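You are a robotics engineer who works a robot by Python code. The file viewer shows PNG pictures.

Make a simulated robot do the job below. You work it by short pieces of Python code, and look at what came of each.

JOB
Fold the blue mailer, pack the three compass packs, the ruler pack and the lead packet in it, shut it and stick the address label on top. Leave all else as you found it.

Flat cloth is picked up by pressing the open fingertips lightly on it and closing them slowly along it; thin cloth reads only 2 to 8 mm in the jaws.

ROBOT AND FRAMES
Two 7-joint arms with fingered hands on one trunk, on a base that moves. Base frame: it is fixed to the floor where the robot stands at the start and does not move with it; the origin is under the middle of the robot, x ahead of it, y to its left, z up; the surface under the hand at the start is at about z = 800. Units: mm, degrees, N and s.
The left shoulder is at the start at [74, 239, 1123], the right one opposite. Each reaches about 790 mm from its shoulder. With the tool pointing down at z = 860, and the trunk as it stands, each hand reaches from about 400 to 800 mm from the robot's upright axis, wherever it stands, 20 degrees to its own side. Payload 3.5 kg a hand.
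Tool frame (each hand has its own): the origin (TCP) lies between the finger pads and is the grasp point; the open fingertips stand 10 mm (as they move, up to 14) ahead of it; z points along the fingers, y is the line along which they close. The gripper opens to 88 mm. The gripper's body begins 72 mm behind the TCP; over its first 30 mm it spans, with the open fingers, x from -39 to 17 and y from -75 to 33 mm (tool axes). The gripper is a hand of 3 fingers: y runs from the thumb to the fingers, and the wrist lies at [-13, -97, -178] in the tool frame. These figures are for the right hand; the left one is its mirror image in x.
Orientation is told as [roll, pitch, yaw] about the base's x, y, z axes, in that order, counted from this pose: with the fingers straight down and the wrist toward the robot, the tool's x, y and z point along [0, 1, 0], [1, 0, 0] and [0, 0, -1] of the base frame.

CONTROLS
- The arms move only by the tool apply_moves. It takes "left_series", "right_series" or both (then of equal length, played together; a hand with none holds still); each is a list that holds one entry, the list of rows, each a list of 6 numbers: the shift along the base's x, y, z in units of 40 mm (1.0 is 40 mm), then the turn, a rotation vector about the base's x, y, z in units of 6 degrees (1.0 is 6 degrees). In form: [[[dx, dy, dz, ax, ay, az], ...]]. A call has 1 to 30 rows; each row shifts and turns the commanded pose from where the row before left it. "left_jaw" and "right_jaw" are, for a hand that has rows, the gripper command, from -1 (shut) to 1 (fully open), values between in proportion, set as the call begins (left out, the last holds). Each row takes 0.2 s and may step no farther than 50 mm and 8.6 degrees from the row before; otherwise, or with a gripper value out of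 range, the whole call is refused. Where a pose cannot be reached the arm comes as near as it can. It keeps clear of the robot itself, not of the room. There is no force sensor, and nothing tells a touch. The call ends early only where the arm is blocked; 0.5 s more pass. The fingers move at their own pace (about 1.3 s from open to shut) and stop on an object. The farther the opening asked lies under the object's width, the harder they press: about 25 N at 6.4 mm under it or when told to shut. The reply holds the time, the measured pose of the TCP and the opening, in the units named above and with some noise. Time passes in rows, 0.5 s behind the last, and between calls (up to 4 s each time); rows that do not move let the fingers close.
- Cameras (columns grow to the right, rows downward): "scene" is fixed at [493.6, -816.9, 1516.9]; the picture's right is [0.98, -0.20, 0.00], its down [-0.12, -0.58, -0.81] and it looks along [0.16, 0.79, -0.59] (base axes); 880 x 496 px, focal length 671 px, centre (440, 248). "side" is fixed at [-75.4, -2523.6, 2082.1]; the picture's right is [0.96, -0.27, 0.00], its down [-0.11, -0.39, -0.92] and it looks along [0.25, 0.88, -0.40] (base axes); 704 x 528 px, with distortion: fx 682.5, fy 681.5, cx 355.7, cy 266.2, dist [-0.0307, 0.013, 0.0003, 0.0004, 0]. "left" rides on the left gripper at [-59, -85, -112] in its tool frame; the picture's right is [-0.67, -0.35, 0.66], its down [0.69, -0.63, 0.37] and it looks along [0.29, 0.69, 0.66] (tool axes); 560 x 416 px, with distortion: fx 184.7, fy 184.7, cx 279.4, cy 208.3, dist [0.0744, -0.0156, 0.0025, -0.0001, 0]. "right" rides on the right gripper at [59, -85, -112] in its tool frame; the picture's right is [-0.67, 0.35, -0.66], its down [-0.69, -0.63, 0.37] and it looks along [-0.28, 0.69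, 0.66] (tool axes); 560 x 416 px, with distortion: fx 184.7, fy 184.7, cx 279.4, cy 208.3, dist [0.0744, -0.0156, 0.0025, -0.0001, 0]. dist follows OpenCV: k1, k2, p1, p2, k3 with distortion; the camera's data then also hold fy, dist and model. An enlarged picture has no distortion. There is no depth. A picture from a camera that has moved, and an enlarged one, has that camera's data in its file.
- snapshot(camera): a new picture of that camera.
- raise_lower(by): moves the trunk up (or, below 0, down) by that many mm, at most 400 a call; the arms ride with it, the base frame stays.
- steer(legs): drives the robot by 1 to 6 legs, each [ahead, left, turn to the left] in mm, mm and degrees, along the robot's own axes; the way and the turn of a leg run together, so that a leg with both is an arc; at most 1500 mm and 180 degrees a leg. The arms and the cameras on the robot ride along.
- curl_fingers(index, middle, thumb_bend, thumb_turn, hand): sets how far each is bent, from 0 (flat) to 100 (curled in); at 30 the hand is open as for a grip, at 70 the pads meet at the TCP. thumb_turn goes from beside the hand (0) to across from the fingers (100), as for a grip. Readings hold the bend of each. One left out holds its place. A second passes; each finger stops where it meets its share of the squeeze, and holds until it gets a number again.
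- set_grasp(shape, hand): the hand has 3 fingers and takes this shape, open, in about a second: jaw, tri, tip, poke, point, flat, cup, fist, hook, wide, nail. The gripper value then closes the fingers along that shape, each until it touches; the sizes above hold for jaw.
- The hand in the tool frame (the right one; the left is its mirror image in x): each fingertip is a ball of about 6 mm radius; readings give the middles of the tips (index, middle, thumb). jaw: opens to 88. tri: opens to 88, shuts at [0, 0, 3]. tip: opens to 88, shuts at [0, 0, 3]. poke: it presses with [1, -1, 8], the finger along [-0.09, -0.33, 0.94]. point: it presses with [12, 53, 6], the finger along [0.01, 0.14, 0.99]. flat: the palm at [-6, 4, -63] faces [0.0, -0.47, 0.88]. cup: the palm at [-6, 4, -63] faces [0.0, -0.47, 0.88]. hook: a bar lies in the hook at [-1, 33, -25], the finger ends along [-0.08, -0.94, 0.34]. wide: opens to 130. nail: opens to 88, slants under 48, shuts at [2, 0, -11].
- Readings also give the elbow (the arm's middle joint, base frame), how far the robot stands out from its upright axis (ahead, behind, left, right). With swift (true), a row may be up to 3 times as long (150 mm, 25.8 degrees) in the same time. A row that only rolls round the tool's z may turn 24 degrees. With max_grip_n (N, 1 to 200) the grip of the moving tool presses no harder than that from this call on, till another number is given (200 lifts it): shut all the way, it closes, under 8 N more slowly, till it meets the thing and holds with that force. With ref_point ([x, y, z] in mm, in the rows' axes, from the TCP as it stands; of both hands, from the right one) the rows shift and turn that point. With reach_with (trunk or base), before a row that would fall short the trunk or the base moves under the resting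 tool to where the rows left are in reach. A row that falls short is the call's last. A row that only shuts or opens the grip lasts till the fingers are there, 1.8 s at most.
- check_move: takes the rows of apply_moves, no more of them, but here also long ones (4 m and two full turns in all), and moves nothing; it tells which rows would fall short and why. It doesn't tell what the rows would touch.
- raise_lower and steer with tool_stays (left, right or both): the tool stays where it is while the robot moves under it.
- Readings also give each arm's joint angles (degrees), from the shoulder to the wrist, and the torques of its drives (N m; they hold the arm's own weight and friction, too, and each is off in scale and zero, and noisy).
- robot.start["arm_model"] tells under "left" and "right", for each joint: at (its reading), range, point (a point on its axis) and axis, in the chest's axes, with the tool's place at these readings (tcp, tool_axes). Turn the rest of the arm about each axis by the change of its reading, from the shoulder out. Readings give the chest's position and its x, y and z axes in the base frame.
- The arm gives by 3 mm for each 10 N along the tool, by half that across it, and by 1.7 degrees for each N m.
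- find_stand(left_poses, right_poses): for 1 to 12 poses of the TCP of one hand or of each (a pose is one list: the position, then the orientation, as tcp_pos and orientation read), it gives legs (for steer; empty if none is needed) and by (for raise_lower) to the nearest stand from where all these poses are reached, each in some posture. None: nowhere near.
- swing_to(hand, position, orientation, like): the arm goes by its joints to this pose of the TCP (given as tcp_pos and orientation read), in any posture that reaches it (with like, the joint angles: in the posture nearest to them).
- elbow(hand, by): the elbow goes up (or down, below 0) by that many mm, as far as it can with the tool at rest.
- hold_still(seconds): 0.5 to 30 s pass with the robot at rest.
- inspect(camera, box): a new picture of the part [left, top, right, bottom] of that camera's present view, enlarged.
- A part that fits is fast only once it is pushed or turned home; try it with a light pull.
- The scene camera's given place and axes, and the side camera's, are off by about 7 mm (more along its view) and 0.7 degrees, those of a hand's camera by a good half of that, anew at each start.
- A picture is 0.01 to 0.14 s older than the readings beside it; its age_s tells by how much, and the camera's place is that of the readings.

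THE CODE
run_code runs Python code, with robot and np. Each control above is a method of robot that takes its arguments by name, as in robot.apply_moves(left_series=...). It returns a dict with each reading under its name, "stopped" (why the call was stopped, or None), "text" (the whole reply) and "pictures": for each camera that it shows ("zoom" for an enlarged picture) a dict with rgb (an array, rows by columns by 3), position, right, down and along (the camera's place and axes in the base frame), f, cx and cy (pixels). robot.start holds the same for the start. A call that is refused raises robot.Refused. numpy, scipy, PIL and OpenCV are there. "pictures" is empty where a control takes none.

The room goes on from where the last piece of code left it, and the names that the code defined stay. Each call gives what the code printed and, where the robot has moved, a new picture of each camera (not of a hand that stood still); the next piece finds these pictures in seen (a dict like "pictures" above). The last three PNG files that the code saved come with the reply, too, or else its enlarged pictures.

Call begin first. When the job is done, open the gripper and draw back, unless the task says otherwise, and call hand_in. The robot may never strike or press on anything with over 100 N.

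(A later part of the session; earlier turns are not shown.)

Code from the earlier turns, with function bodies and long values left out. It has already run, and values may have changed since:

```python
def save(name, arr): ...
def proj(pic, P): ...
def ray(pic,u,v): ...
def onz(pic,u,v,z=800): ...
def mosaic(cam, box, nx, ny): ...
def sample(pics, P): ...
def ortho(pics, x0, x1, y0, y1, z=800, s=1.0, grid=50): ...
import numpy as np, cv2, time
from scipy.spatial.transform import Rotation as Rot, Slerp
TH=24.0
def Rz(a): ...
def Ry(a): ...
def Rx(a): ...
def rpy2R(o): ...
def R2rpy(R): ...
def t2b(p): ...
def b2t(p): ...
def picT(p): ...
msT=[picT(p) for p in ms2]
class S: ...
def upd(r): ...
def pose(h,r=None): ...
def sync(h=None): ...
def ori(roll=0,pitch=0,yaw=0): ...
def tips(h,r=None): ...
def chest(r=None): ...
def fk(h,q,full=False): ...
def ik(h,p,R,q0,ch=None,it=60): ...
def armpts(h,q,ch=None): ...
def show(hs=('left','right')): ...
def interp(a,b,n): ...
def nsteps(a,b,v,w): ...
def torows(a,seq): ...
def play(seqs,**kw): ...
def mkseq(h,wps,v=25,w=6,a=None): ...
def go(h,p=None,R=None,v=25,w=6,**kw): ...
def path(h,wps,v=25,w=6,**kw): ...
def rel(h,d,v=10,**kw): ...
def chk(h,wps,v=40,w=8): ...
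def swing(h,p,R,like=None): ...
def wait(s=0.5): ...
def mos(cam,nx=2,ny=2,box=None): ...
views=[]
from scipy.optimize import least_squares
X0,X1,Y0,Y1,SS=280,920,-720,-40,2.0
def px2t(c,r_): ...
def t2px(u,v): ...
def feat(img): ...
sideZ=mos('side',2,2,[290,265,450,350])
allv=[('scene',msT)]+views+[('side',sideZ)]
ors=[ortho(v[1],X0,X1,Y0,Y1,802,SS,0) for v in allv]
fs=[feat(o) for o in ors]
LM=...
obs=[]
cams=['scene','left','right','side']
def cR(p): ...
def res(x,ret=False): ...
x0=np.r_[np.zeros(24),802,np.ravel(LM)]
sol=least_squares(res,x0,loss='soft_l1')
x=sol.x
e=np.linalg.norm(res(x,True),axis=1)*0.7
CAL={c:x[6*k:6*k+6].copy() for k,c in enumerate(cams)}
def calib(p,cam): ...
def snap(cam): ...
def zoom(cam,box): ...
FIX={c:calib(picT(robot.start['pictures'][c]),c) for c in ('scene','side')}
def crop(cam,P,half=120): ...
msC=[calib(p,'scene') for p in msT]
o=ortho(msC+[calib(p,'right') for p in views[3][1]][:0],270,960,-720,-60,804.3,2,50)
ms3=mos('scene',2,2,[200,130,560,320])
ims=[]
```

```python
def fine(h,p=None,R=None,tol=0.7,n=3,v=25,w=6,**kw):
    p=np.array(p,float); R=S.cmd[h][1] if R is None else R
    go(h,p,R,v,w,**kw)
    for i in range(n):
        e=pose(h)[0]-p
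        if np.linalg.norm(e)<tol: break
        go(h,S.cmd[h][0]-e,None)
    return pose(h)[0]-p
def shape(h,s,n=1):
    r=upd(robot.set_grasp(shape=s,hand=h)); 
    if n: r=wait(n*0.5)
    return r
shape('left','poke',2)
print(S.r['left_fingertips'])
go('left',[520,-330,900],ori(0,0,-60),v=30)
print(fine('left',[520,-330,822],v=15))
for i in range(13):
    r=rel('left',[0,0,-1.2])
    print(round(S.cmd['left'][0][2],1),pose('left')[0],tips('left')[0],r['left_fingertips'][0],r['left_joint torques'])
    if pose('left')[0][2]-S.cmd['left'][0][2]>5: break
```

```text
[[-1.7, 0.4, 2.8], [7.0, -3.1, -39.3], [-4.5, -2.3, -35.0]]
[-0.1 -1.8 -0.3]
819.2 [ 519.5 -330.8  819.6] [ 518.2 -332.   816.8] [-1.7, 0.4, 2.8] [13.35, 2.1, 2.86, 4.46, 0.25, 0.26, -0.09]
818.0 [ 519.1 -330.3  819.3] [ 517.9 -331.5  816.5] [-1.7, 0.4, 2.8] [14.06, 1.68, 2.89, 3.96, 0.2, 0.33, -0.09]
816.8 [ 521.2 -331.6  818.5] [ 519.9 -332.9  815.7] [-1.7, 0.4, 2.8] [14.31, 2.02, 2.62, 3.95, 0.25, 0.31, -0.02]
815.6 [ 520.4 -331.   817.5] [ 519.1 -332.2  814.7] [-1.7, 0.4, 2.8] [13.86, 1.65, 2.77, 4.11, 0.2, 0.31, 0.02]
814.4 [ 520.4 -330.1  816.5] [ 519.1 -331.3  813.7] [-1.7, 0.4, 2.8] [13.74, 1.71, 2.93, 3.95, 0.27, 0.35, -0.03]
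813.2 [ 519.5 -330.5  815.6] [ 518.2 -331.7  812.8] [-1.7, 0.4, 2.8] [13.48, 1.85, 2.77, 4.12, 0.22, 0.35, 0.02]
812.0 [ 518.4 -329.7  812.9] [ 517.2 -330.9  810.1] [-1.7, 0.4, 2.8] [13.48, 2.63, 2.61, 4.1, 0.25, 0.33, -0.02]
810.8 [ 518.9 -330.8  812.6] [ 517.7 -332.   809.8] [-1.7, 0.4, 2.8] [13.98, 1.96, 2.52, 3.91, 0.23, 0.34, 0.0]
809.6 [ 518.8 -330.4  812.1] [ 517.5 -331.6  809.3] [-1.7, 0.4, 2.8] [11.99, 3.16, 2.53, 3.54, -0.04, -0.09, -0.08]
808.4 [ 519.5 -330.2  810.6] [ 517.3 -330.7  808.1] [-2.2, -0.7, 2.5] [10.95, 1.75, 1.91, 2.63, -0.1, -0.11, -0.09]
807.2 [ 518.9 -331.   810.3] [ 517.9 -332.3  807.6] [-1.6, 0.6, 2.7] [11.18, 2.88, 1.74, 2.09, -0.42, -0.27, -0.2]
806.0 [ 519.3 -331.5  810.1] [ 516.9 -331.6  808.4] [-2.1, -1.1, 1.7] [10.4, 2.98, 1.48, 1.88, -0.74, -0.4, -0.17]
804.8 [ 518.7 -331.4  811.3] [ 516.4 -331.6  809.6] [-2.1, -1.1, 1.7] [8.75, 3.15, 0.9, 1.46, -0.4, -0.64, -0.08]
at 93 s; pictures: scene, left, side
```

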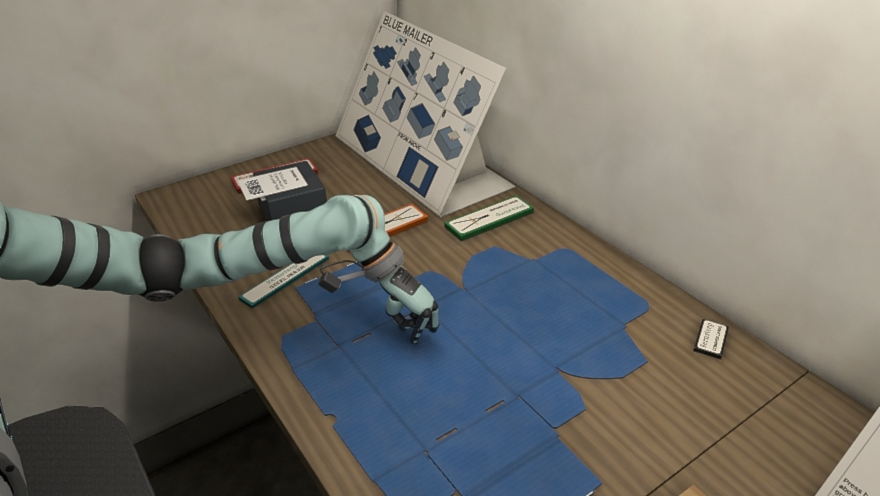

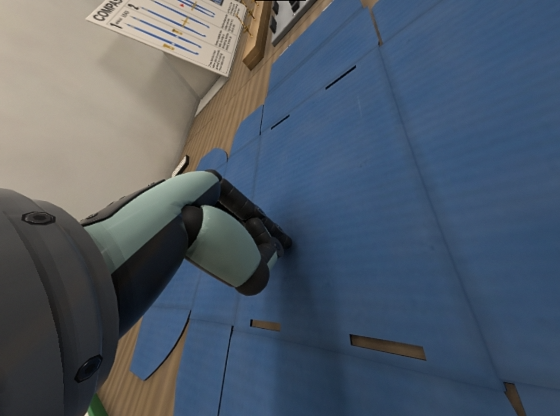

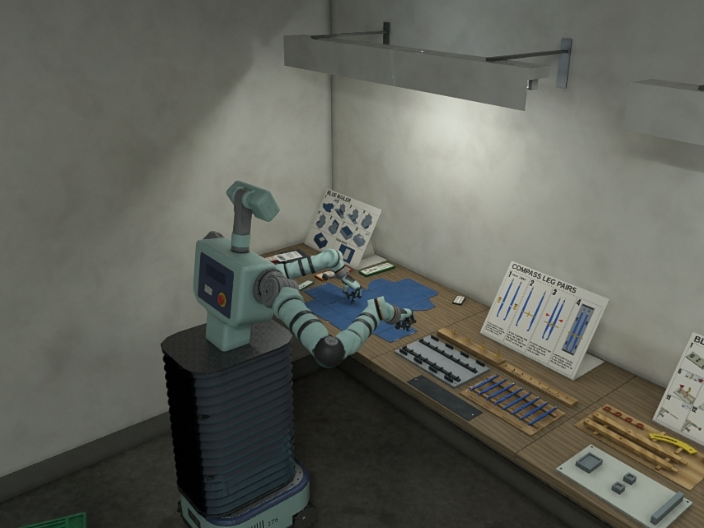

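```python
def curl(h,**kw):
    r=upd(robot.curl_fingers(hand=h,**kw)); return r
def jaw(h,val,n=5,**kw): return play({h:[S.cmd[h]]*n},**{h+'_jaw':val},**kw)
def force(h,tau0,r=None):
    r=r or S.r; q=r[h+'_joint angles']; cp,cRm=chest(r); P,Rt,pts,axs=fk(h,q,True)
    J=(np.cross(axs,P-pts)/1000)@cRm.T
    w=np.array([1/0.4,1/0.4,1/0.2,1/0.2,1/0.08,1/0.06,1/0.05])
    return -np.linalg.lstsq(J*w[:,None],(np.array(r[h+'_joint torques'])-tau0)*w,rcond=None)[0]
rel('left',[0,0,1])
go('right',[370,-600,900],ori(0,0,0),v=30)
shape('right','nail',1); jaw('right',0.0,7); print(S.r['right_fingertips'])
curl('right',index=100); wait(0.5); print(S.r['right_fingertips'],S.r['right_bend'])
fine('right',[355,-450,812],ori(0,0,0),v=20)
print(tips('right'))
t0=np.array(S.r['right_joint torques'])
for i in range(20):
    r=rel('right',[0,0,-1.5]); F=force('right',t0)
    print(round(S.cmd['right'][0][2],1),pose('right')[0],tips('right')[2],r['right_fingertips'][2],F)
    if F[2]>3: break
a=crop('side',tips('right')[2]+[0,0,20],110); b=crop('scene',tips('right')[2]+[0,0,20],70); c=zoom('right',[200,200,360,340])
```

```text
[[-0.5, 27.6, -9.5], [-7.3, -2.7, -39.8], [0.4, -28.1, -11.1]]
[[4.0, -8.9, -42.3], [-7.3, -2.7, -39.8], [0.4, -28.1, -11.1]] [95.0, 93.0, 38.0, 100.0]
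[[ 348.3 -445.2  860.9]
 [ 350.8 -457.8  852.7]
 [ 324.3 -449.9  823.3]]
810.8 [ 354.7 -451.   810.6] [ 325.5 -450.3  821.1] [0.7, -29.2, -10.5] [ 1.5  1.  -1.4]
809.3 [ 355.6 -450.4  808.8] [ 326.3 -449.7  819.2] [0.7, -29.2, -10.5] [ 1.1  0.5 -0.9]
807.8 [ 353.2 -452.5  806.8] [ 324.  -451.8  817.3] [0.7, -29.2, -10.5] [ 1.2  0.5 -1.5]
806.3 [ 354.4 -451.4  807.2] [ 325.3 -450.7  817.7] [0.7, -29.2, -10.5] [-0.4  0.1  0.3]
804.8 [ 354.9 -450.5  805.5] [ 325.7 -449.9  815.9] [0.7, -29.2, -10.5] [ 0.4  0.  -0.3]
803.3 [ 353.5 -450.2  803.8] [ 324.3 -449.6  814.2] [0.7, -29.2, -10.5] [-0.7 -0.1  0.7]
801.8 [ 353.9 -452.1  802.1] [ 324.7 -451.5  812.5] [0.7, -29.2, -10.5] [ 0.7  0.3 -0.5]
800.3 [ 353.7 -451.8  799.2] [ 324.5 -451.1  809.7] [0.7, -29.2, -10.5] [ 0.3  0.3 -0.2]
798.8 [ 355.1 -451.4  798.6] [ 325.9 -450.7  809.1] [0.7, -29.2, -10.5] [-0.1  0.2  0.7]
797.3 [ 354.1 -450.4  798.5] [ 324.9 -449.7  809. ] [0.7, -29.2, -10.5] [ 1.1  0.7 -1.1]
795.8 [ 354.7 -450.8  795.8] [ 325.5 -450.1  806.3] [0.7, -29.2, -10.5] [ 0.2 -0.1  0.7]
794.3 [ 354.7 -450.5  795.6] [ 325.5 -449.9  806.1] [0.7, -29.2, -10.5] [-1.2 -0.5  4.8]
at 114 s; pictures: scene, right, side, 206_zoom.png, 207_zoom.png, 208_zoom.png
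```

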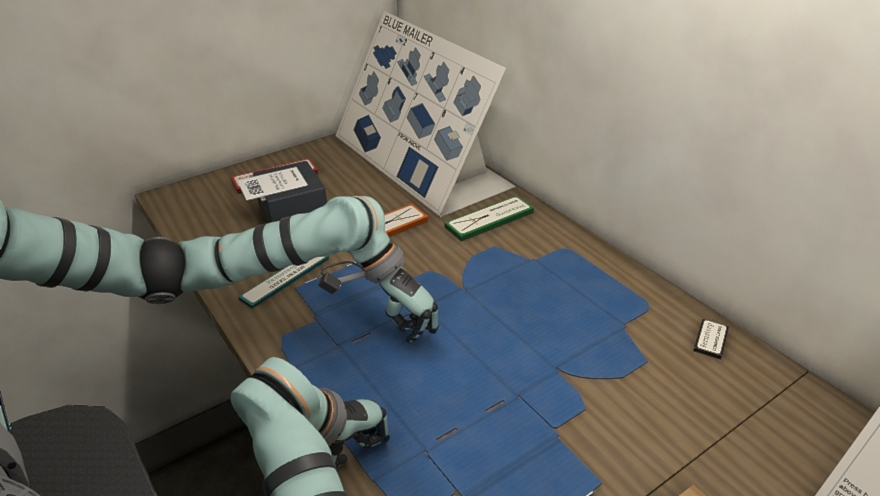

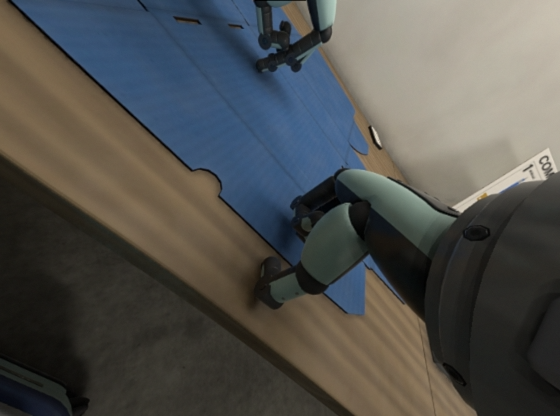

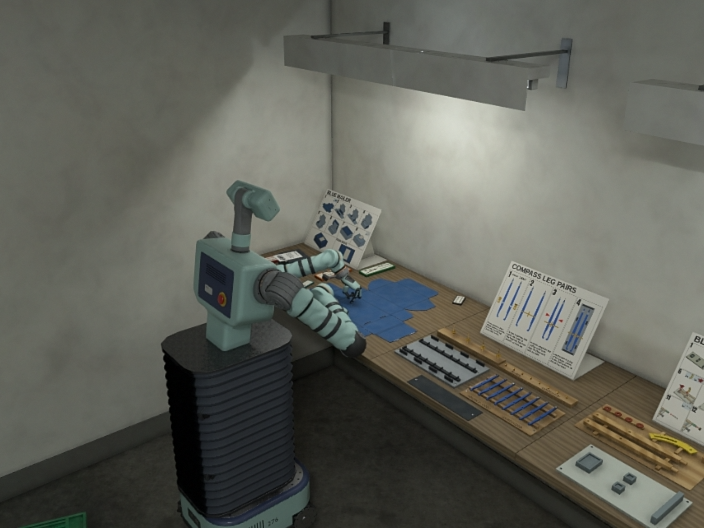

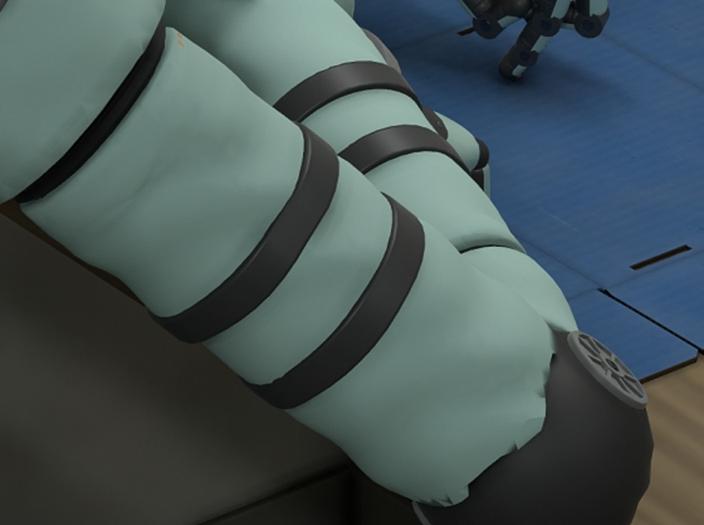

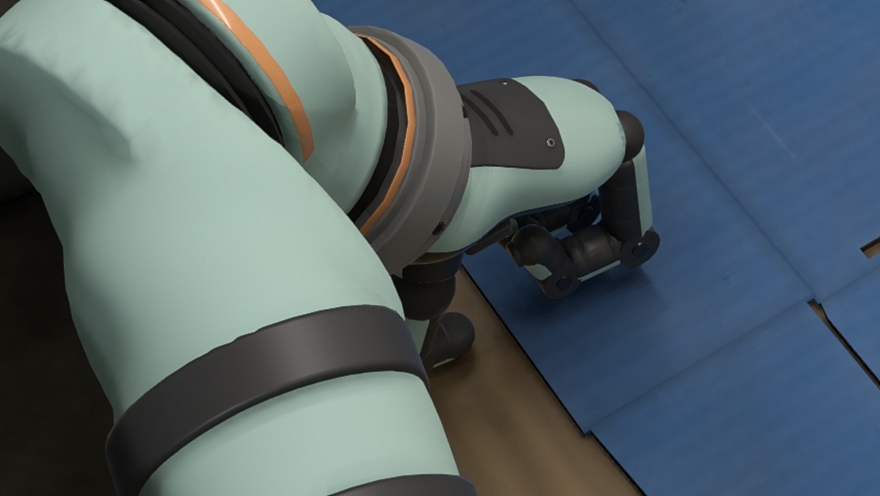

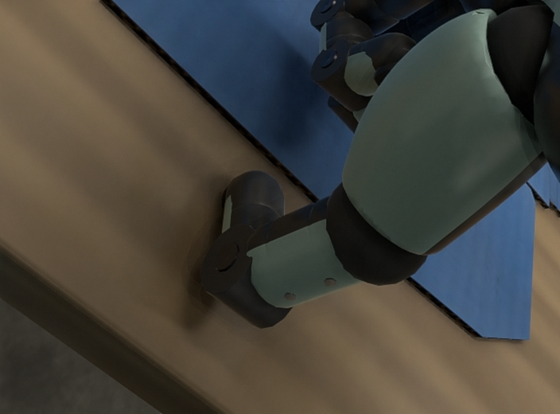

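```python
rel('right',[0,0,0.4])
for i in range(11):
    r=rel('right',[2,0,0]); F=force('right',t0)
    print(S.cmd['right'][0],tips('right')[2],r['right_fingertips'][2],F)
    if F[0]<-9: break
b=crop('scene',tips('right')[2]+[0,0,20],70); c=zoom('right',[200,200,360,340])
```

```text
[ 356.4 -450.3  794.7] [ 327.4 -451.2  807.2] [-0.6, -28.7, -11.4] [-0.6 -0.2  1.1]
[ 358.4 -450.3  794.7] [ 329.9 -450.8  808. ] [-0.6, -28.7, -11.4] [0.3 0.8 0.5]
[ 360.4 -450.3  794.7] [ 332.6 -451.6  806.6] [-0.6, -28.7, -11.4] [-1.2 -0.7  1.7]
[ 362.4 -450.3  794.7] [ 332.9 -451.8  806.8] [-0.6, -28.7, -11.4] [-0.4 -0.5  0.5]
[ 364.4 -450.3  794.7] [ 336.4 -449.6  807. ] [-0.6, -28.7, -11.4] [-1.4 -0.6  2.7]
[ 366.4 -450.3  794.7] [ 335.6 -448.7  808. ] [-0.6, -28.7, -11.4] [-0.5 -0.2  0.4]
[ 368.4 -450.3  794.7] [ 337.3 -449.8  806.6] [-0.6, -28.7, -11.4] [-2.9 -0.2  2.4]
[ 370.4 -450.3  794.7] [ 339.7 -451.1  808.1] [-0.6, -28.7, -11.4] [-3.7  0.7  4.5]
[ 372.4 -450.3  794.7] [ 341.6 -451.1  808.4] [0.0, -29.0, -11.7] [-5.1 -0.   4.2]
[ 374.4 -450.3  794.7] [ 342.7 -449.4  809.3] [0.0, -29.0, -11.7] [-6.5 -1.6  5.2]
[ 376.4 -450.3  794.7] [ 346.5 -452.   809.8] [0.0, -29.0, -11.7] [-5.3 -0.8  4.1]
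at 121 s; pictures: scene, right, side, 222_zoom.png, 223_zoom.png
```

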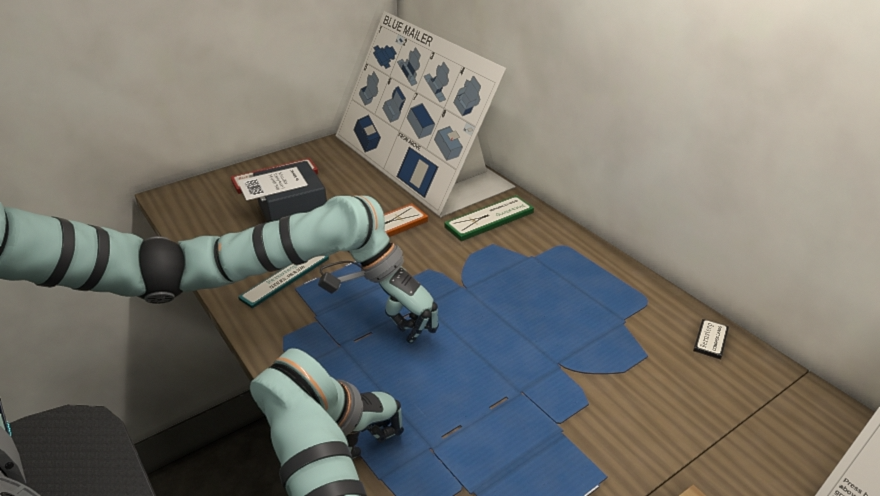

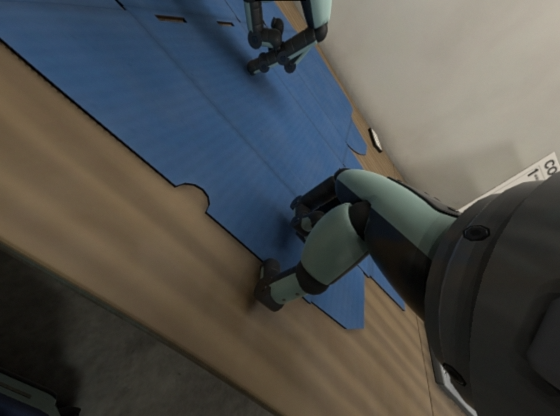

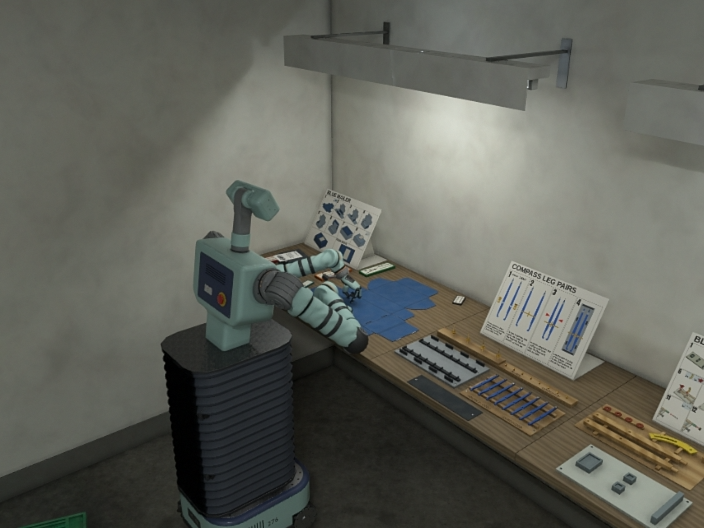

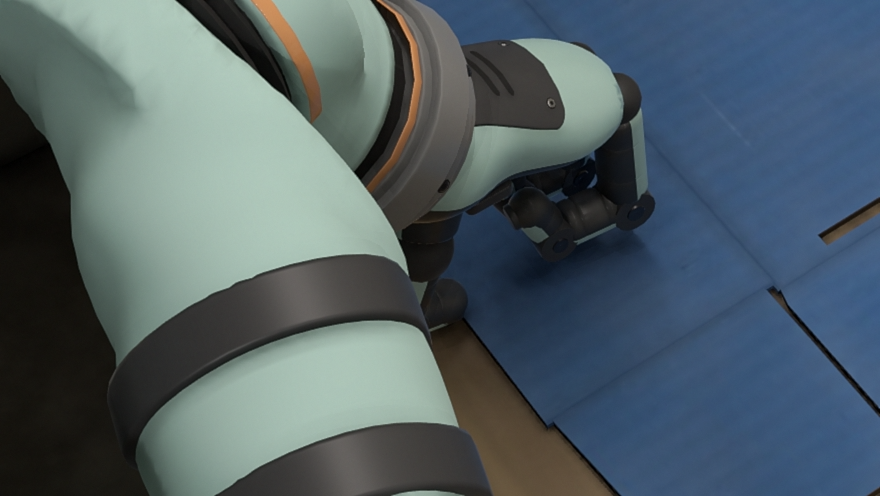

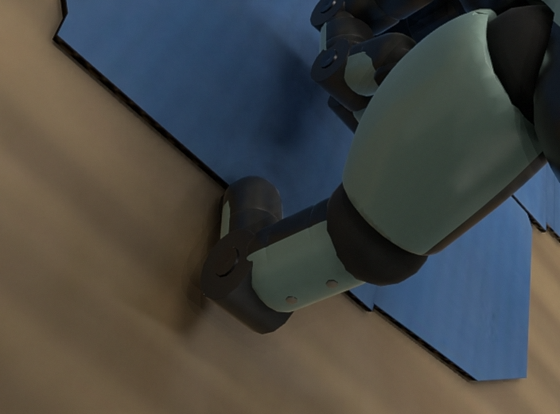

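```python
rel('right',[-10,0,15]); go('right',[380,-560,900],ori(0,0,0))
def px2box(c,r_):
    d=np.array([(921-r_)/2,(646-c)/2,0]); return (Rz(1.15)@d)[:2]
for nm,pts in dict(fw=[(411,1226),(414,1069),(872,1235),(876,1078)],fe=[(412,1223),(319,1214),(268,1188),(270,1078),(275,1073),(413,1075)],so=[(410,1071),(250,1070),(256,759),(420,760),(1045,775),(882,773)],si=[(249,1061),(84,1052),(89,771),(254,768),(239,900),(1209,793)],be=[(420,758),(284,756),(276,748),(278,641),(330,616),(423,612)],l=[(424,608),(439,606),(444,311),(873,319),(650,770),(650,612)],d=[(439,603),(405,594),(370,568),(335,525),(302,472),(304,371),(443,324)],t=[(455,311),(456,205),(468,178),(498,166)]).items():
    print(nm,[tuple(np.round(px2box(*p),1).tolist()) for p in pts])
```

```text
fw [(-154.8, 114.4), (-76.3, 114.5), (-154.7, -116.1), (-76.2, -116.6)]
fe [(-153.3, 113.9), (-149.8, 160.5), (-137.3, 186.3), (-82.3, 186.4), (-79.7, 183.9), (-79.3, 114.9)]
so [(-77.4, 116.5), (-78.5, 196.5), (77.1, 196.6), (78.2, 114.6), (77.0, -198.0), (76.4, -116.5)]
si [(-74.0, 197.1), (-71.1, 279.6), (69.4, 279.9), (72.6, 197.5), (6.4, 203.7), (69.6, -280.2)]
be [(79.2, 114.6), (78.9, 182.6), (82.8, 186.7), (136.3, 186.8), (149.3, 161.0), (152.2, 114.6)]
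l [(154.2, 114.1), (155.4, 106.6), (302.9, 107.1), (303.2, -107.4), (75.5, -0.5), (154.5, 1.1)]
d [(156.9, 106.7), (161.0, 123.8), (173.7, 141.5), (194.8, 159.4), (221.0, 176.5), (271.5, 176.5), (296.4, 107.5)]
t [(303.0, 101.6), (356.0, 102.2), (369.6, 96.4), (375.9, 81.6)]
at 124 s; pictures: scene, right, side
```

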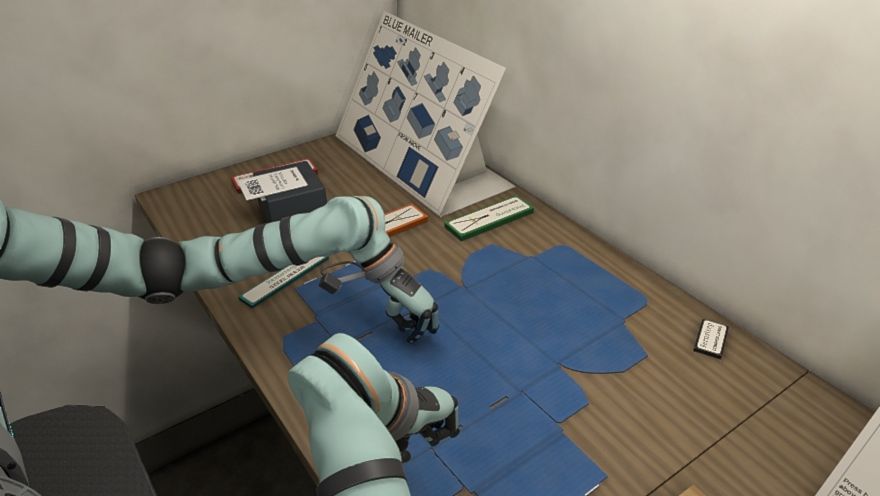

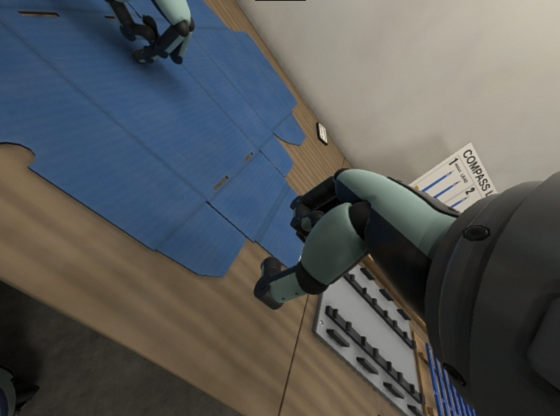

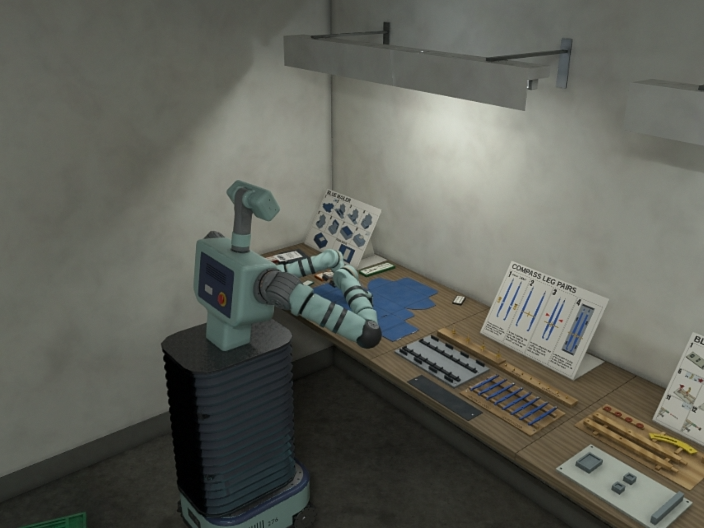

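```python
lib3=r'''
from scipy.optimize import minimize, least_squares
B=dict(u=499.4,v=-383,yaw=-1.15,z=801.6,pitch=0,roll=0,f=0,k=0,lid=0,tuck=0,dL=0,dR=0,eFL=0,eFR=0,eBL=0,eBR=0,sL=0,sR=0,pL=0,pR=0,iL=0,iR=0)
def H4(R=np.eye(3),t=(0,0,0)):
    M=np.eye(4); M[:3,:3]=R; M[:3,3]=t; return M
def hinge(p,ax,ang):
    R=Rot.from_rotvec(np.array(ax,float)*np.radians(ang)).as_matrix(); p=np.array([p[0],p[1],0.]); return H4(R,p-R@p)
def sym(pts): return pts+[(a,-b) for a,b in pts[::-1]]
POLY={'base':sym([(-76.3,116.5),(76.3,116.5)]),
 'f':sym([(-76.3,115.2),(-154.8,115.2),(-154.8,11),(-147,8),(-144,0)]),
 'k':sym([(76.3,115.2),(154.4,115.2)]),'lid':sym([(154.4,107),(303,107)]),
 'tuck':sym([(303,102),(356,102),(369.6,96.4),(375.9,81.6)])}
for s,n in((1,'L'),(-1,'R')):
    m=lambda pts:[(a,s*b) for a,b in pts]
    POLY['eF'+n]=m([(-153,114.5),(-149.6,160.7),(-137,186.6),(-82.5,186.6),(-79.3,183),(-79.3,114.5)])
    POLY['eB'+n]=m([(153,114.5),(149.6,160.7),(137,186.6),(82.5,186.6),(79.3,183),(79.3,114.5)])
    POLY['s'+n]=m([(-77.5,116.5),(-77.5,197),(77.5,197),(77.5,116.5)])
    POLY['p'+n]=m([(-73.3,197),(-73,203.7),(73,203.7),(73.3,197)])
    POLY['i'+n]=m([(-73,203.7),(-70.2,280),(-52,280),(-52,282.5),(-28,282.5),(-28,280),(28,280),(28,282.5),(52,282.5),(52,280),(70.2,280),(73,203.7)])
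    POLY['d'+n]=m([(156.9,106),(161,123.8),(173.7,141.5),(194.8,159.4),(221,176.5),(271.5,176.5),(296.4,106)])
def frames(b=None):
    b=b or B; F={}
    F['base']=H4(Rz(b['yaw'])@Ry(b['pitch'])@Rx(b['roll']),(b['u'],b['v'],b['z']))
    F['f']=F['base']@hinge((-76.3,0),(0,1,0),b['f']); F['k']=F['base']@hinge((76.3,0),(0,-1,0),b['k'])
    F['lid']=F['k']@hinge((154.4,0),(0,-1,0),b['lid']); F['tuck']=F['lid']@hinge((303,0),(0,-1,0),b['tuck'])
    for s,n in((1,'L'),(-1,'R')):
        ax=(s,0,0)
        F['eF'+n]=F['f']@hinge((0,s*114),ax,b['eF'+n]); F['eB'+n]=F['k']@hinge((0,s*114),ax,b['eB'+n])
        F['s'+n]=F['base']@hinge((0,s*116.5),ax,b['s'+n]); F['p'+n]=F['s'+n]@hinge((0,s*197),ax,b['p'+n]); F['i'+n]=F['p'+n]@hinge((0,s*203.7),ax,b['i'+n])
        F['d'+n]=F['lid']@hinge((0,s*105.5),ax,b['d'+n])
    return F
def W(panel,p,b=None,F=None):
    M=(F or frames(b))[panel]; p=np.array(p,float)
    if p.shape[-1]==2: p=np.concatenate([p,np.zeros(p.shape[:-1]+(1,))],-1)
    return p@M[:3,:3].T+M[:3,3]
def bx(a,b_,z): 
    return Rz(B['yaw'])@np.array([a,b_,0.])+np.array([B['u'],B['v'],z])
def unbx(p): return (np.array(p)-np.array([B['u'],B['v'],0]))@Rz(B['yaw'])
def bori(roll=0,pitch=0,yaw=0): return Rz(B['yaw'])@ori(roll,pitch,yaw)
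def projseg(pic,P,n=1):
    P=np.array(P); Q=np.vstack([np.linspace(P[i],P[(i+1)%len(P)],n,endpoint=False) for i in range(len(P))])
    z=(Q-pic['position'])@pic['along']; Q=Q+np.outer(np.maximum(15-z,0),pic['along'])
    return np.clip(proj(pic,Q),-5000,5000)
def gam(im,g=0.75): return (255*(im/255.)**g).astype(np.uint8)
def overlay(pic,b=None,only=None,g=0.75):
    im=gam(pic['rgb'],g).copy(); F=frames(b)
    for k,pl in POLY.items():
        if only and k not in only: continue
        uv=projseg(pic,W(k,pl,F=F),6)
        cv2.polylines(im,[np.round(uv*8).astype(np.int32)],True,(255,255,0),1,cv2.LINE_AA,3)
    for h in('left','right'):
        T=tips(h)
        if ((T-pic['position'])@pic['along']).min()>10:
            for t in proj(pic,T):
                if np.abs(t).max()<3000: cv2.circle(im,(int(t[0]),int(t[1])),2,(255,0,0),-1)
    return im
def classify(im):
    f=cv2.GaussianBlur(im,(0,0),0.8).astype(np.float32); s=f.sum(-1)+1; R_,G_,B_=f[...,0]/s,f[...,1]/s,f[...,2]/s
    blue=(B_-R_>0.13)&(B_-G_>0.06)&(s>45)
    bg=(R_-B_>0.025)&(s>110)&(R_>G_-0.005)
    return blue,bg
def fit(pics,keys,step=3,b0=None,verbose=True,apply=True):
    b=dict(b0 or B); data=[]
    for p in pics:
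        bl,bg=classify(p['rgb']); data.append((p,bg.astype(np.float32)-bl.astype(np.float32)))
    def cost(x):
        bb=dict(b); bb.update({k:b[k]+step*v for k,v in zip(keys,x)}); F=frames(bb); c=0
        Ps=[W(k,np.c_[np.array(pl),np.full(len(pl),dz)],F=F) for k,pl in POLY.items() for dz in(-1.4,1.4)]
        for p,wt in data:
            m=np.zeros(wt.shape,np.uint8)
            for P in Ps: cv2.fillPoly(m,[np.round(projseg(p,P,4 if 'dist' in p else 1)*8).astype(np.int32)],1,8,3)
            c+=wt[m>0].sum()-wt[wt<0].sum()
        return c
    n=len(keys); x=np.zeros(n)
    for sc_ in(1,0.3):
        s=minimize(cost,x,method='Nelder-Mead',options=dict(initial_simplex=np.vstack([x,x+sc_*np.eye(n)]),xatol=0.03,fatol=5,maxfev=120*n)); x=s.x
    b.update({k:round(float(b[k]+step*v),1) for k,v in zip(keys,x)})
    if verbose: print('fit',{k:b[k] for k in keys},int(s.fun))
    if apply: B.update(b)
    return b
def fitpts(obs,keys,apply=True):
    # obs: (pic,(u,v),panel,(a,b))
    b=dict(B)
    def rs(x):
        bb=dict(b); bb.update(zip(keys,x)); F=frames(bb); out=[]
        for p,uv,pn,ab in obs:
            o,d=ray(p,*uv); w=W(pn,ab,F=F)-o; out+=list(w-d*(w@d))
        return np.r_[out,(x-x0)*0.01]
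    x0=np.array([b[k] for k in keys],float); s=least_squares(rs,x0)
    b.update({k:round(float(v),1) for k,v in zip(keys,s.x)}); print('fitpts',{k:b[k] for k in keys},np.linalg.norm(s.fun[:3*len(obs)].reshape(-1,3),axis=1))
    if apply: B.update(b)
    return b
def tri(*pu):
    A=np.zeros((3,3)); c=np.zeros(3)
    for p,uv in pu:
        o,d=ray(p,*uv); M=np.eye(3)-np.outer(d,d); A+=M; c+=M@o
    return np.linalg.solve(A,c)
'''
exec(lib3)
ps=[crop('scene',[580,-380,800],220),snap('right'),snap('left')]
B['yaw']=3
fit(ps,['u','v','yaw'])
save('a.png',overlay(ps[0])); save('b.png',np.hstack([overlay(ps[1]),overlay(ps[2])]))
```

```text
fit {'u': 505.7, 'v': -376.0, 'yaw': -0.2} 72773
at 124 s; pictures: a.png, b.png
```

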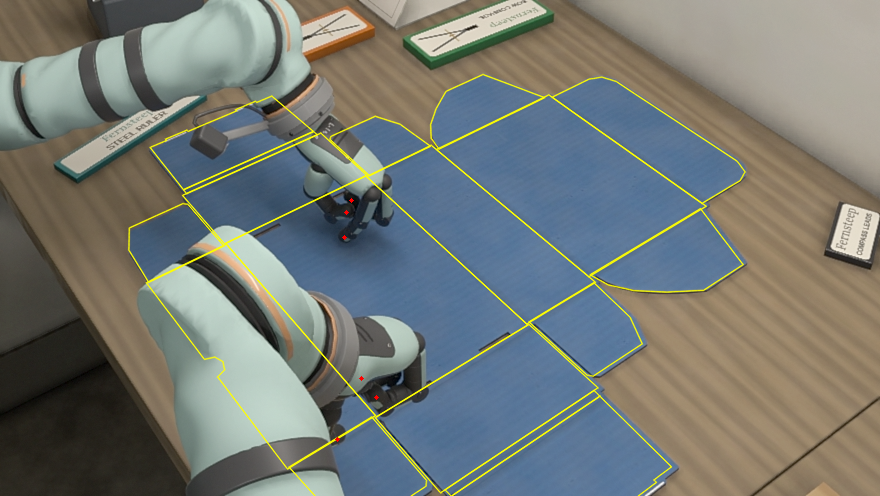

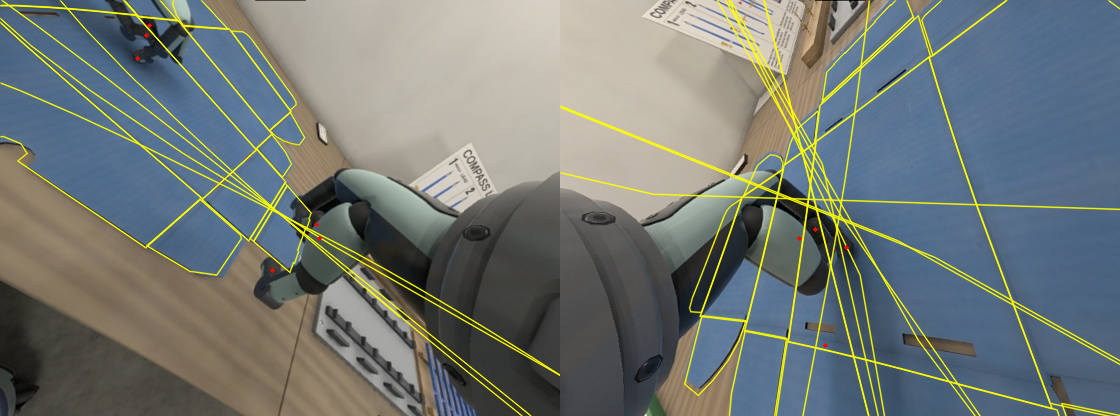

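```python
lib4=r'''
def virt(pics,target,half,size=(560,420),up=(0,0,1),dirn=None):
    if isinstance(pics,dict): pics=[pics]
    o=pics[0]['position']; al=np.array(target,float)-o; d=np.linalg.norm(al); al/=d
    ri=np.cross(al,up); ri/=np.linalg.norm(ri); dn=np.cross(al,ri); Wd,Hh=size; f=(Hh/2)*d/half
    U,V=np.meshgrid(np.arange(Wd),np.arange(Hh))
    P=o+300*(((U-Wd/2)/f)[...,None]*ri+((V-Hh/2)/f)[...,None]*dn+al)
    return dict(position=o,right=ri,down=dn,along=al,f=f,cx=Wd/2,cy=Hh/2,rgb=sample(pics,P),cam=pics[0].get('cam'))
_proj0=proj
def proj(pic,P):
    uv=_proj0(pic,P)
    if pic.get('dist') is not None:
        d=np.atleast_2d(np.array(P,float))-pic['position']; z=d@pic['along']
        bad=(np.linalg.norm(d,axis=1)**2-z*z)>(1.95*z)**2
        uv[bad]=-9999
    return uv
def undist(p):
    if p.get('dist') is None: return p
    q={k:v for k,v in p.items() if k not in('dist','fy','model')}; Hh,Wd=p['rgb'].shape[:2]
    U,V=np.meshgrid(np.arange(Wd),np.arange(Hh))
    P=p['position']+300*(((U-p['cx'])/p['f'])[...,None]*p['right']+((V-p['cy'])/p['f'])[...,None]*p['down']+p['along'])
    q['rgb']=sample([p],P); return q
def snapu(cam): return undist(snap(cam))
def projseg(pic,P,n=1):
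    P=np.array(P); z=(P-pic['position'])@pic['along']-8; out=[]
    for i in range(len(P)):
        j=(i+1)%len(P)
        if z[i]>0: out.append(P[i])
        if z[i]*z[j]<0: out.append(P[i]+(P[j]-P[i])*z[i]/(z[i]-z[j]))
    if not out: return np.full((3,2),-100.)
    return proj(pic,np.array(out))
def hview(cam,target,half=120,size=(640,480),up=(0,0,1)):
    # upright, sharp view from a hand camera
    p=snap(cam); v=virt(p,target,half,size,up); Wd,Hh=size
    pts=[ray(v,u,w) for u in np.linspace(0,Wd,5) for w in np.linspace(0,Hh,5)]
    uv=proj(p,[o+300*d for o,d in pts]); ok=(uv[:,0]>-9000)&(np.array([d@p['along'] for o,d in pts])>0)
    if ok.sum()<2: return v
    uv=uv[ok]; l,t=np.maximum(uv.min(0),0); r_,b=np.minimum(uv.max(0),[560,416])
    if r_-l<10 or b-t<10: return v
    n=2 if max(r_-l,(b-t)*1.35)>260 else 1
    zs=mos(cam,n,n,[l,t,r_,b]); v2=virt(zs,target,half,size,up)
    m=v2['rgb'].sum(-1)==0; v2['rgb'][m]=v['rgb'][m]
    return v2
def tile(ims,cols=2):
    h=max(i.shape[0] for i in ims); w=max(i.shape[1] for i in ims); rows=(len(ims)+cols-1)//cols
    o=np.zeros((h*rows,w*cols,3),np.uint8)
    for k,i in enumerate(ims): o[(k//cols)*h:(k//cols)*h+i.shape[0],(k%cols)*w:(k%cols)*w+i.shape[1]]=i
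    return o
'''
exec(lib4)
ps=[crop('scene',[580,-380,800],220),snapu('right'),snapu('left')]
fit(ps,['u','v','yaw'])
save('a.png',overlay(ps[0])); save('b.png',np.hstack([overlay(hview('right',bx(0,0,800),150)),overlay(ps[2])]))
```

```text
fit {'u': 506.1, 'v': -380.2, 'yaw': 0.4} 8744
Traceback (most recent call last):
  File "code18", line 54, in <module>
    save('a.png',overlay(ps[0])); save('b.png',np.hstack([overlay(hview('right',bx(0,0,800),150)),overlay(ps[2])]))
                                               ~~~~~~~~~^^^^^^^^^^^^^^^^^^^^^^^^^^^^^^^^^^^^^^^^^^^^^^^^^^^^^^^^^^
ValueError: all the input array dimensions except for the concatenation axis must match exactly, but along dimension 0, the array at index 0 has size 480 and the array at index 1 has size 416
at 124 s; pictures: a.png
```

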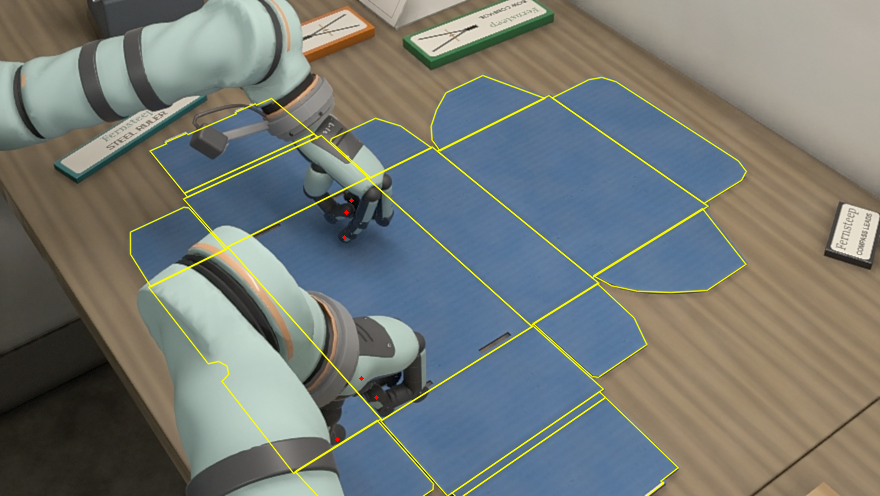

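```python
rel('left',[0,0,60],v=20)
shape('right','poke',2)
def drive(u,v,hd=None,stay=None):
    x,y,h=S.r['robot x, y, heading']; cur=b2t([x,y,0]); d=(np.array([u,v,0])-cur)@Rz(h-TH)
    kw={} if stay is None else dict(tool_stays=stay)
    r=upd(robot.steer(legs=[[float(d[0]),float(d[1]),0. if hd is None else float(hd+TH-h)]],**kw))
    x,y,h=S.r['robot x, y, heading']; print('robot',b2t([x,y,0])[:2],round(h-TH,1))
    for k in('left','right'):
        sync(k)
    return r
drive(-190,-395,-1)
def both(l=None,r=None,v=25,w=6,**kw):
    seqs={}
    n=max(nsteps(S.cmd[h],(np.array(t[0],float),t[1] if t[1] is not None else S.cmd[h][1]),v,w) for h,t in(('left',l),('right',r)) if t is not None)
    for h,t in(('left',l),('right',r)):
        if t is not None: seqs[h]=interp(S.cmd[h],(np.array(t[0],float),t[1] if t[1] is not None else S.cmd[h][1]),n)
    return play(seqs,**kw)
def tau(h): return np.array(S.r[h+'_joint torques'])
def touch(h,d=(0,0,-1),F=4,step=1.5,maxd=25,verbose=False):
    d=np.array(d,float); d/=np.linalg.norm(d); rel(h,d*step); t0=tau(h); s=step
    while s<maxd:
        rel(h,d*step); s+=step; f=force(h,t0)
        if verbose: print(round(s,1),pose(h)[0],f)
        if -f@d>F: break
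    print('touch',h,'went',round(s,1),'at',pose(h)[0],'F',f); return f
both((bx(0,85,860),ori(0,0,-35)),(bx(0,-85,860),ori(0,0,35)))
both((bx(0,85,818),None),(bx(0,-85,818),None),v=15)
touch('left',F=6); touch('right',F=6)
print(tips('left')[0],tips('right')[0])
both((S.cmd['left'][0]+[-55,-18,0],None),(S.cmd['right'][0]+[-55,-20,0],None),v=6)
show()
ps=[crop('scene',[540,-380,800],240),snapu('right'),snapu('left')]
B['u']-=50;B['v']-=17
fit(ps,['u','v','yaw'])
save('a.png',overlay(ps[0]))
```

```text
robot [-189.4 -391.2] -0.8
touch left went 12.0 at [ 505.1 -295.8  811.6] F [0.4 0.6 6.8]
touch right went 9.0 at [ 506.  -465.2  811.3] F [-0.5 -1.4  8.1]
[ 506.7 -297.   809.4] [ 504.2 -463.5  809.4]
left [ 451.5 -313.9  810.1] [  0.1  -0.2 -35. ]  err [ 1.  -0.7  4.1] 0.2 w 0.0 bend [71.0, 93.0, 100.0, 100.0] q [54, 19, -22, 71, 60, -80, 19]
right [ 452.3 -484.6  810.9] [ 0.1 -0.4 35. ]  err [0.6 0.6 1.9] 0.4 w 0.0 bend [72.0, 93.0, 100.0, 100.0] q [61, 28, -40, 69, 69, -69, 22]
fit {'u': 504.1, 'v': -381.0, 'yaw': 0.5} 6431
at 145 s; pictures: scene, right, left, side, a.png
```

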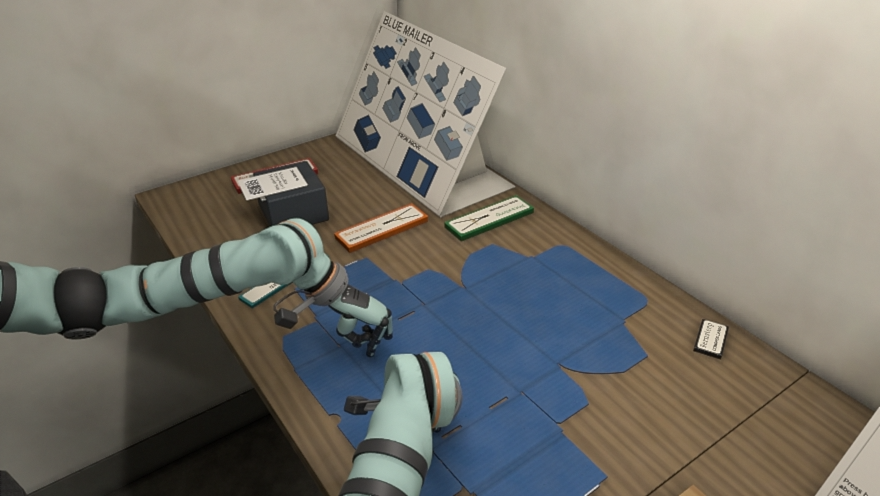

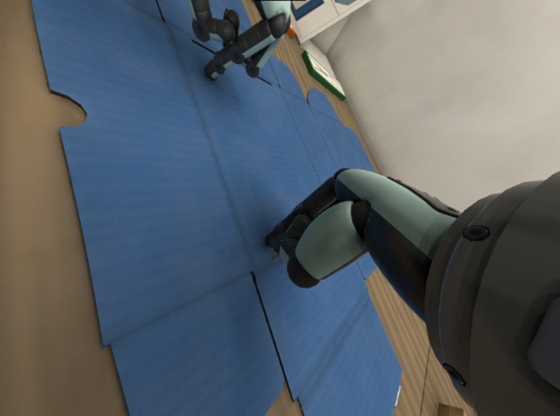

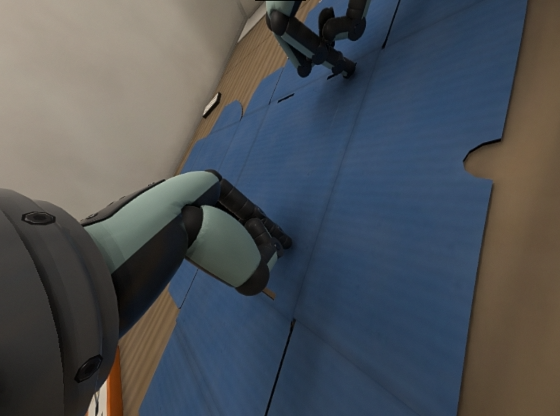

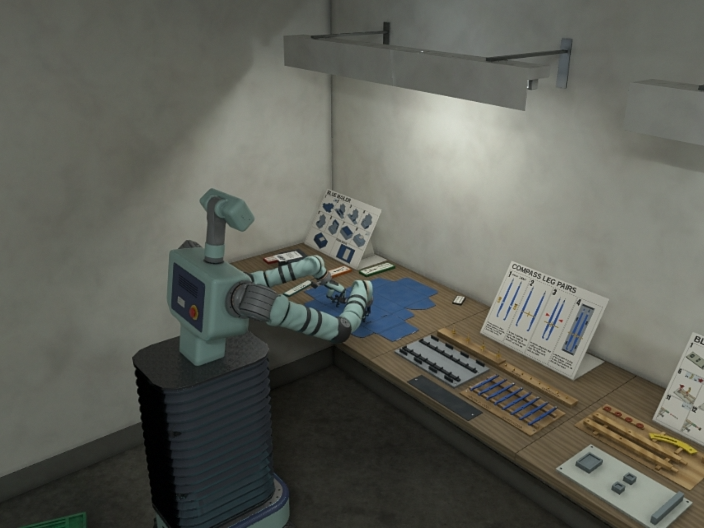

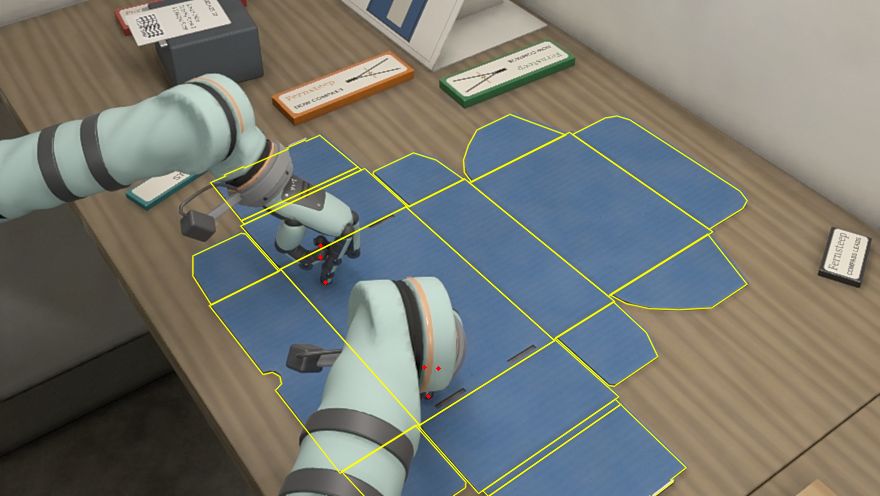

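```python
both((S.cmd['left'][0]+[0,0,25],None),(S.cmd['right'][0]+[0,0,25],None),v=15)
both((bx(40,85,830),ori(0,-22,-35)),(bx(40,-85,830),ori(0,-22,35)))
both((bx(40,85,815),None),(bx(40,-85,815),None),v=10)
touch('left',F=4); touch('right',F=4)
print(tips('left'),tips('right'))
tl,tr=tau('left'),tau('right')
both((S.cmd['left'][0]+[-30,-10,0],None),(S.cmd['right'][0]+[-30,-10,0],None),v=5)
print(force('left',tl),force('right',tr))
show()
ps=[crop('scene',[540,-380,800],240),snapu('right'),snapu('left')]
B['u']-=15;B['v']-=5
fit(ps,['u','v','yaw'],step=6)
```

```text
touch left went 9.0 at [ 541.3 -293.1  809.6] F [-0.7  0.3  4.7]
touch right went 9.0 at [ 543.6 -465.8  809.4] F [-4.2 -0.8  8.7]
[[ 541.  -297.7  807.3]
 [ 529.6 -279.4  844.8]
 [ 524.7 -289.9  840.4]] [[ 543.4 -464.   806.8]
 [ 533.3 -482.7  844.5]
 [ 528.5 -471.2  840.8]]
[ 3.9 -0.3  3.5] [ 9.7  3.4 -4. ]
left [ 513.2 -303.7  811.3] [  0.  -22.3 -34.8]  err [-0.1  1.9  5.3] 0.4 w 0.0 bend [71.0, 93.0, 100.0, 100.0] q [52, 18, -16, 62, 59, -47, -9]
right [ 514.7 -474.2  809. ] [ -0.  -22.5  35.1]  err [-0.1  1.4  3. ] 0.5 w 0.0 bend [69.0, 93.0, 100.0, 100.0] q [58, 23, -33, 58, 65, -37, -5]
fit {'u': 502.1, 'v': -380.9, 'yaw': 0.2} 12591
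at 158 s; pictures: scene, right, left, side, 280_zoom.png
```

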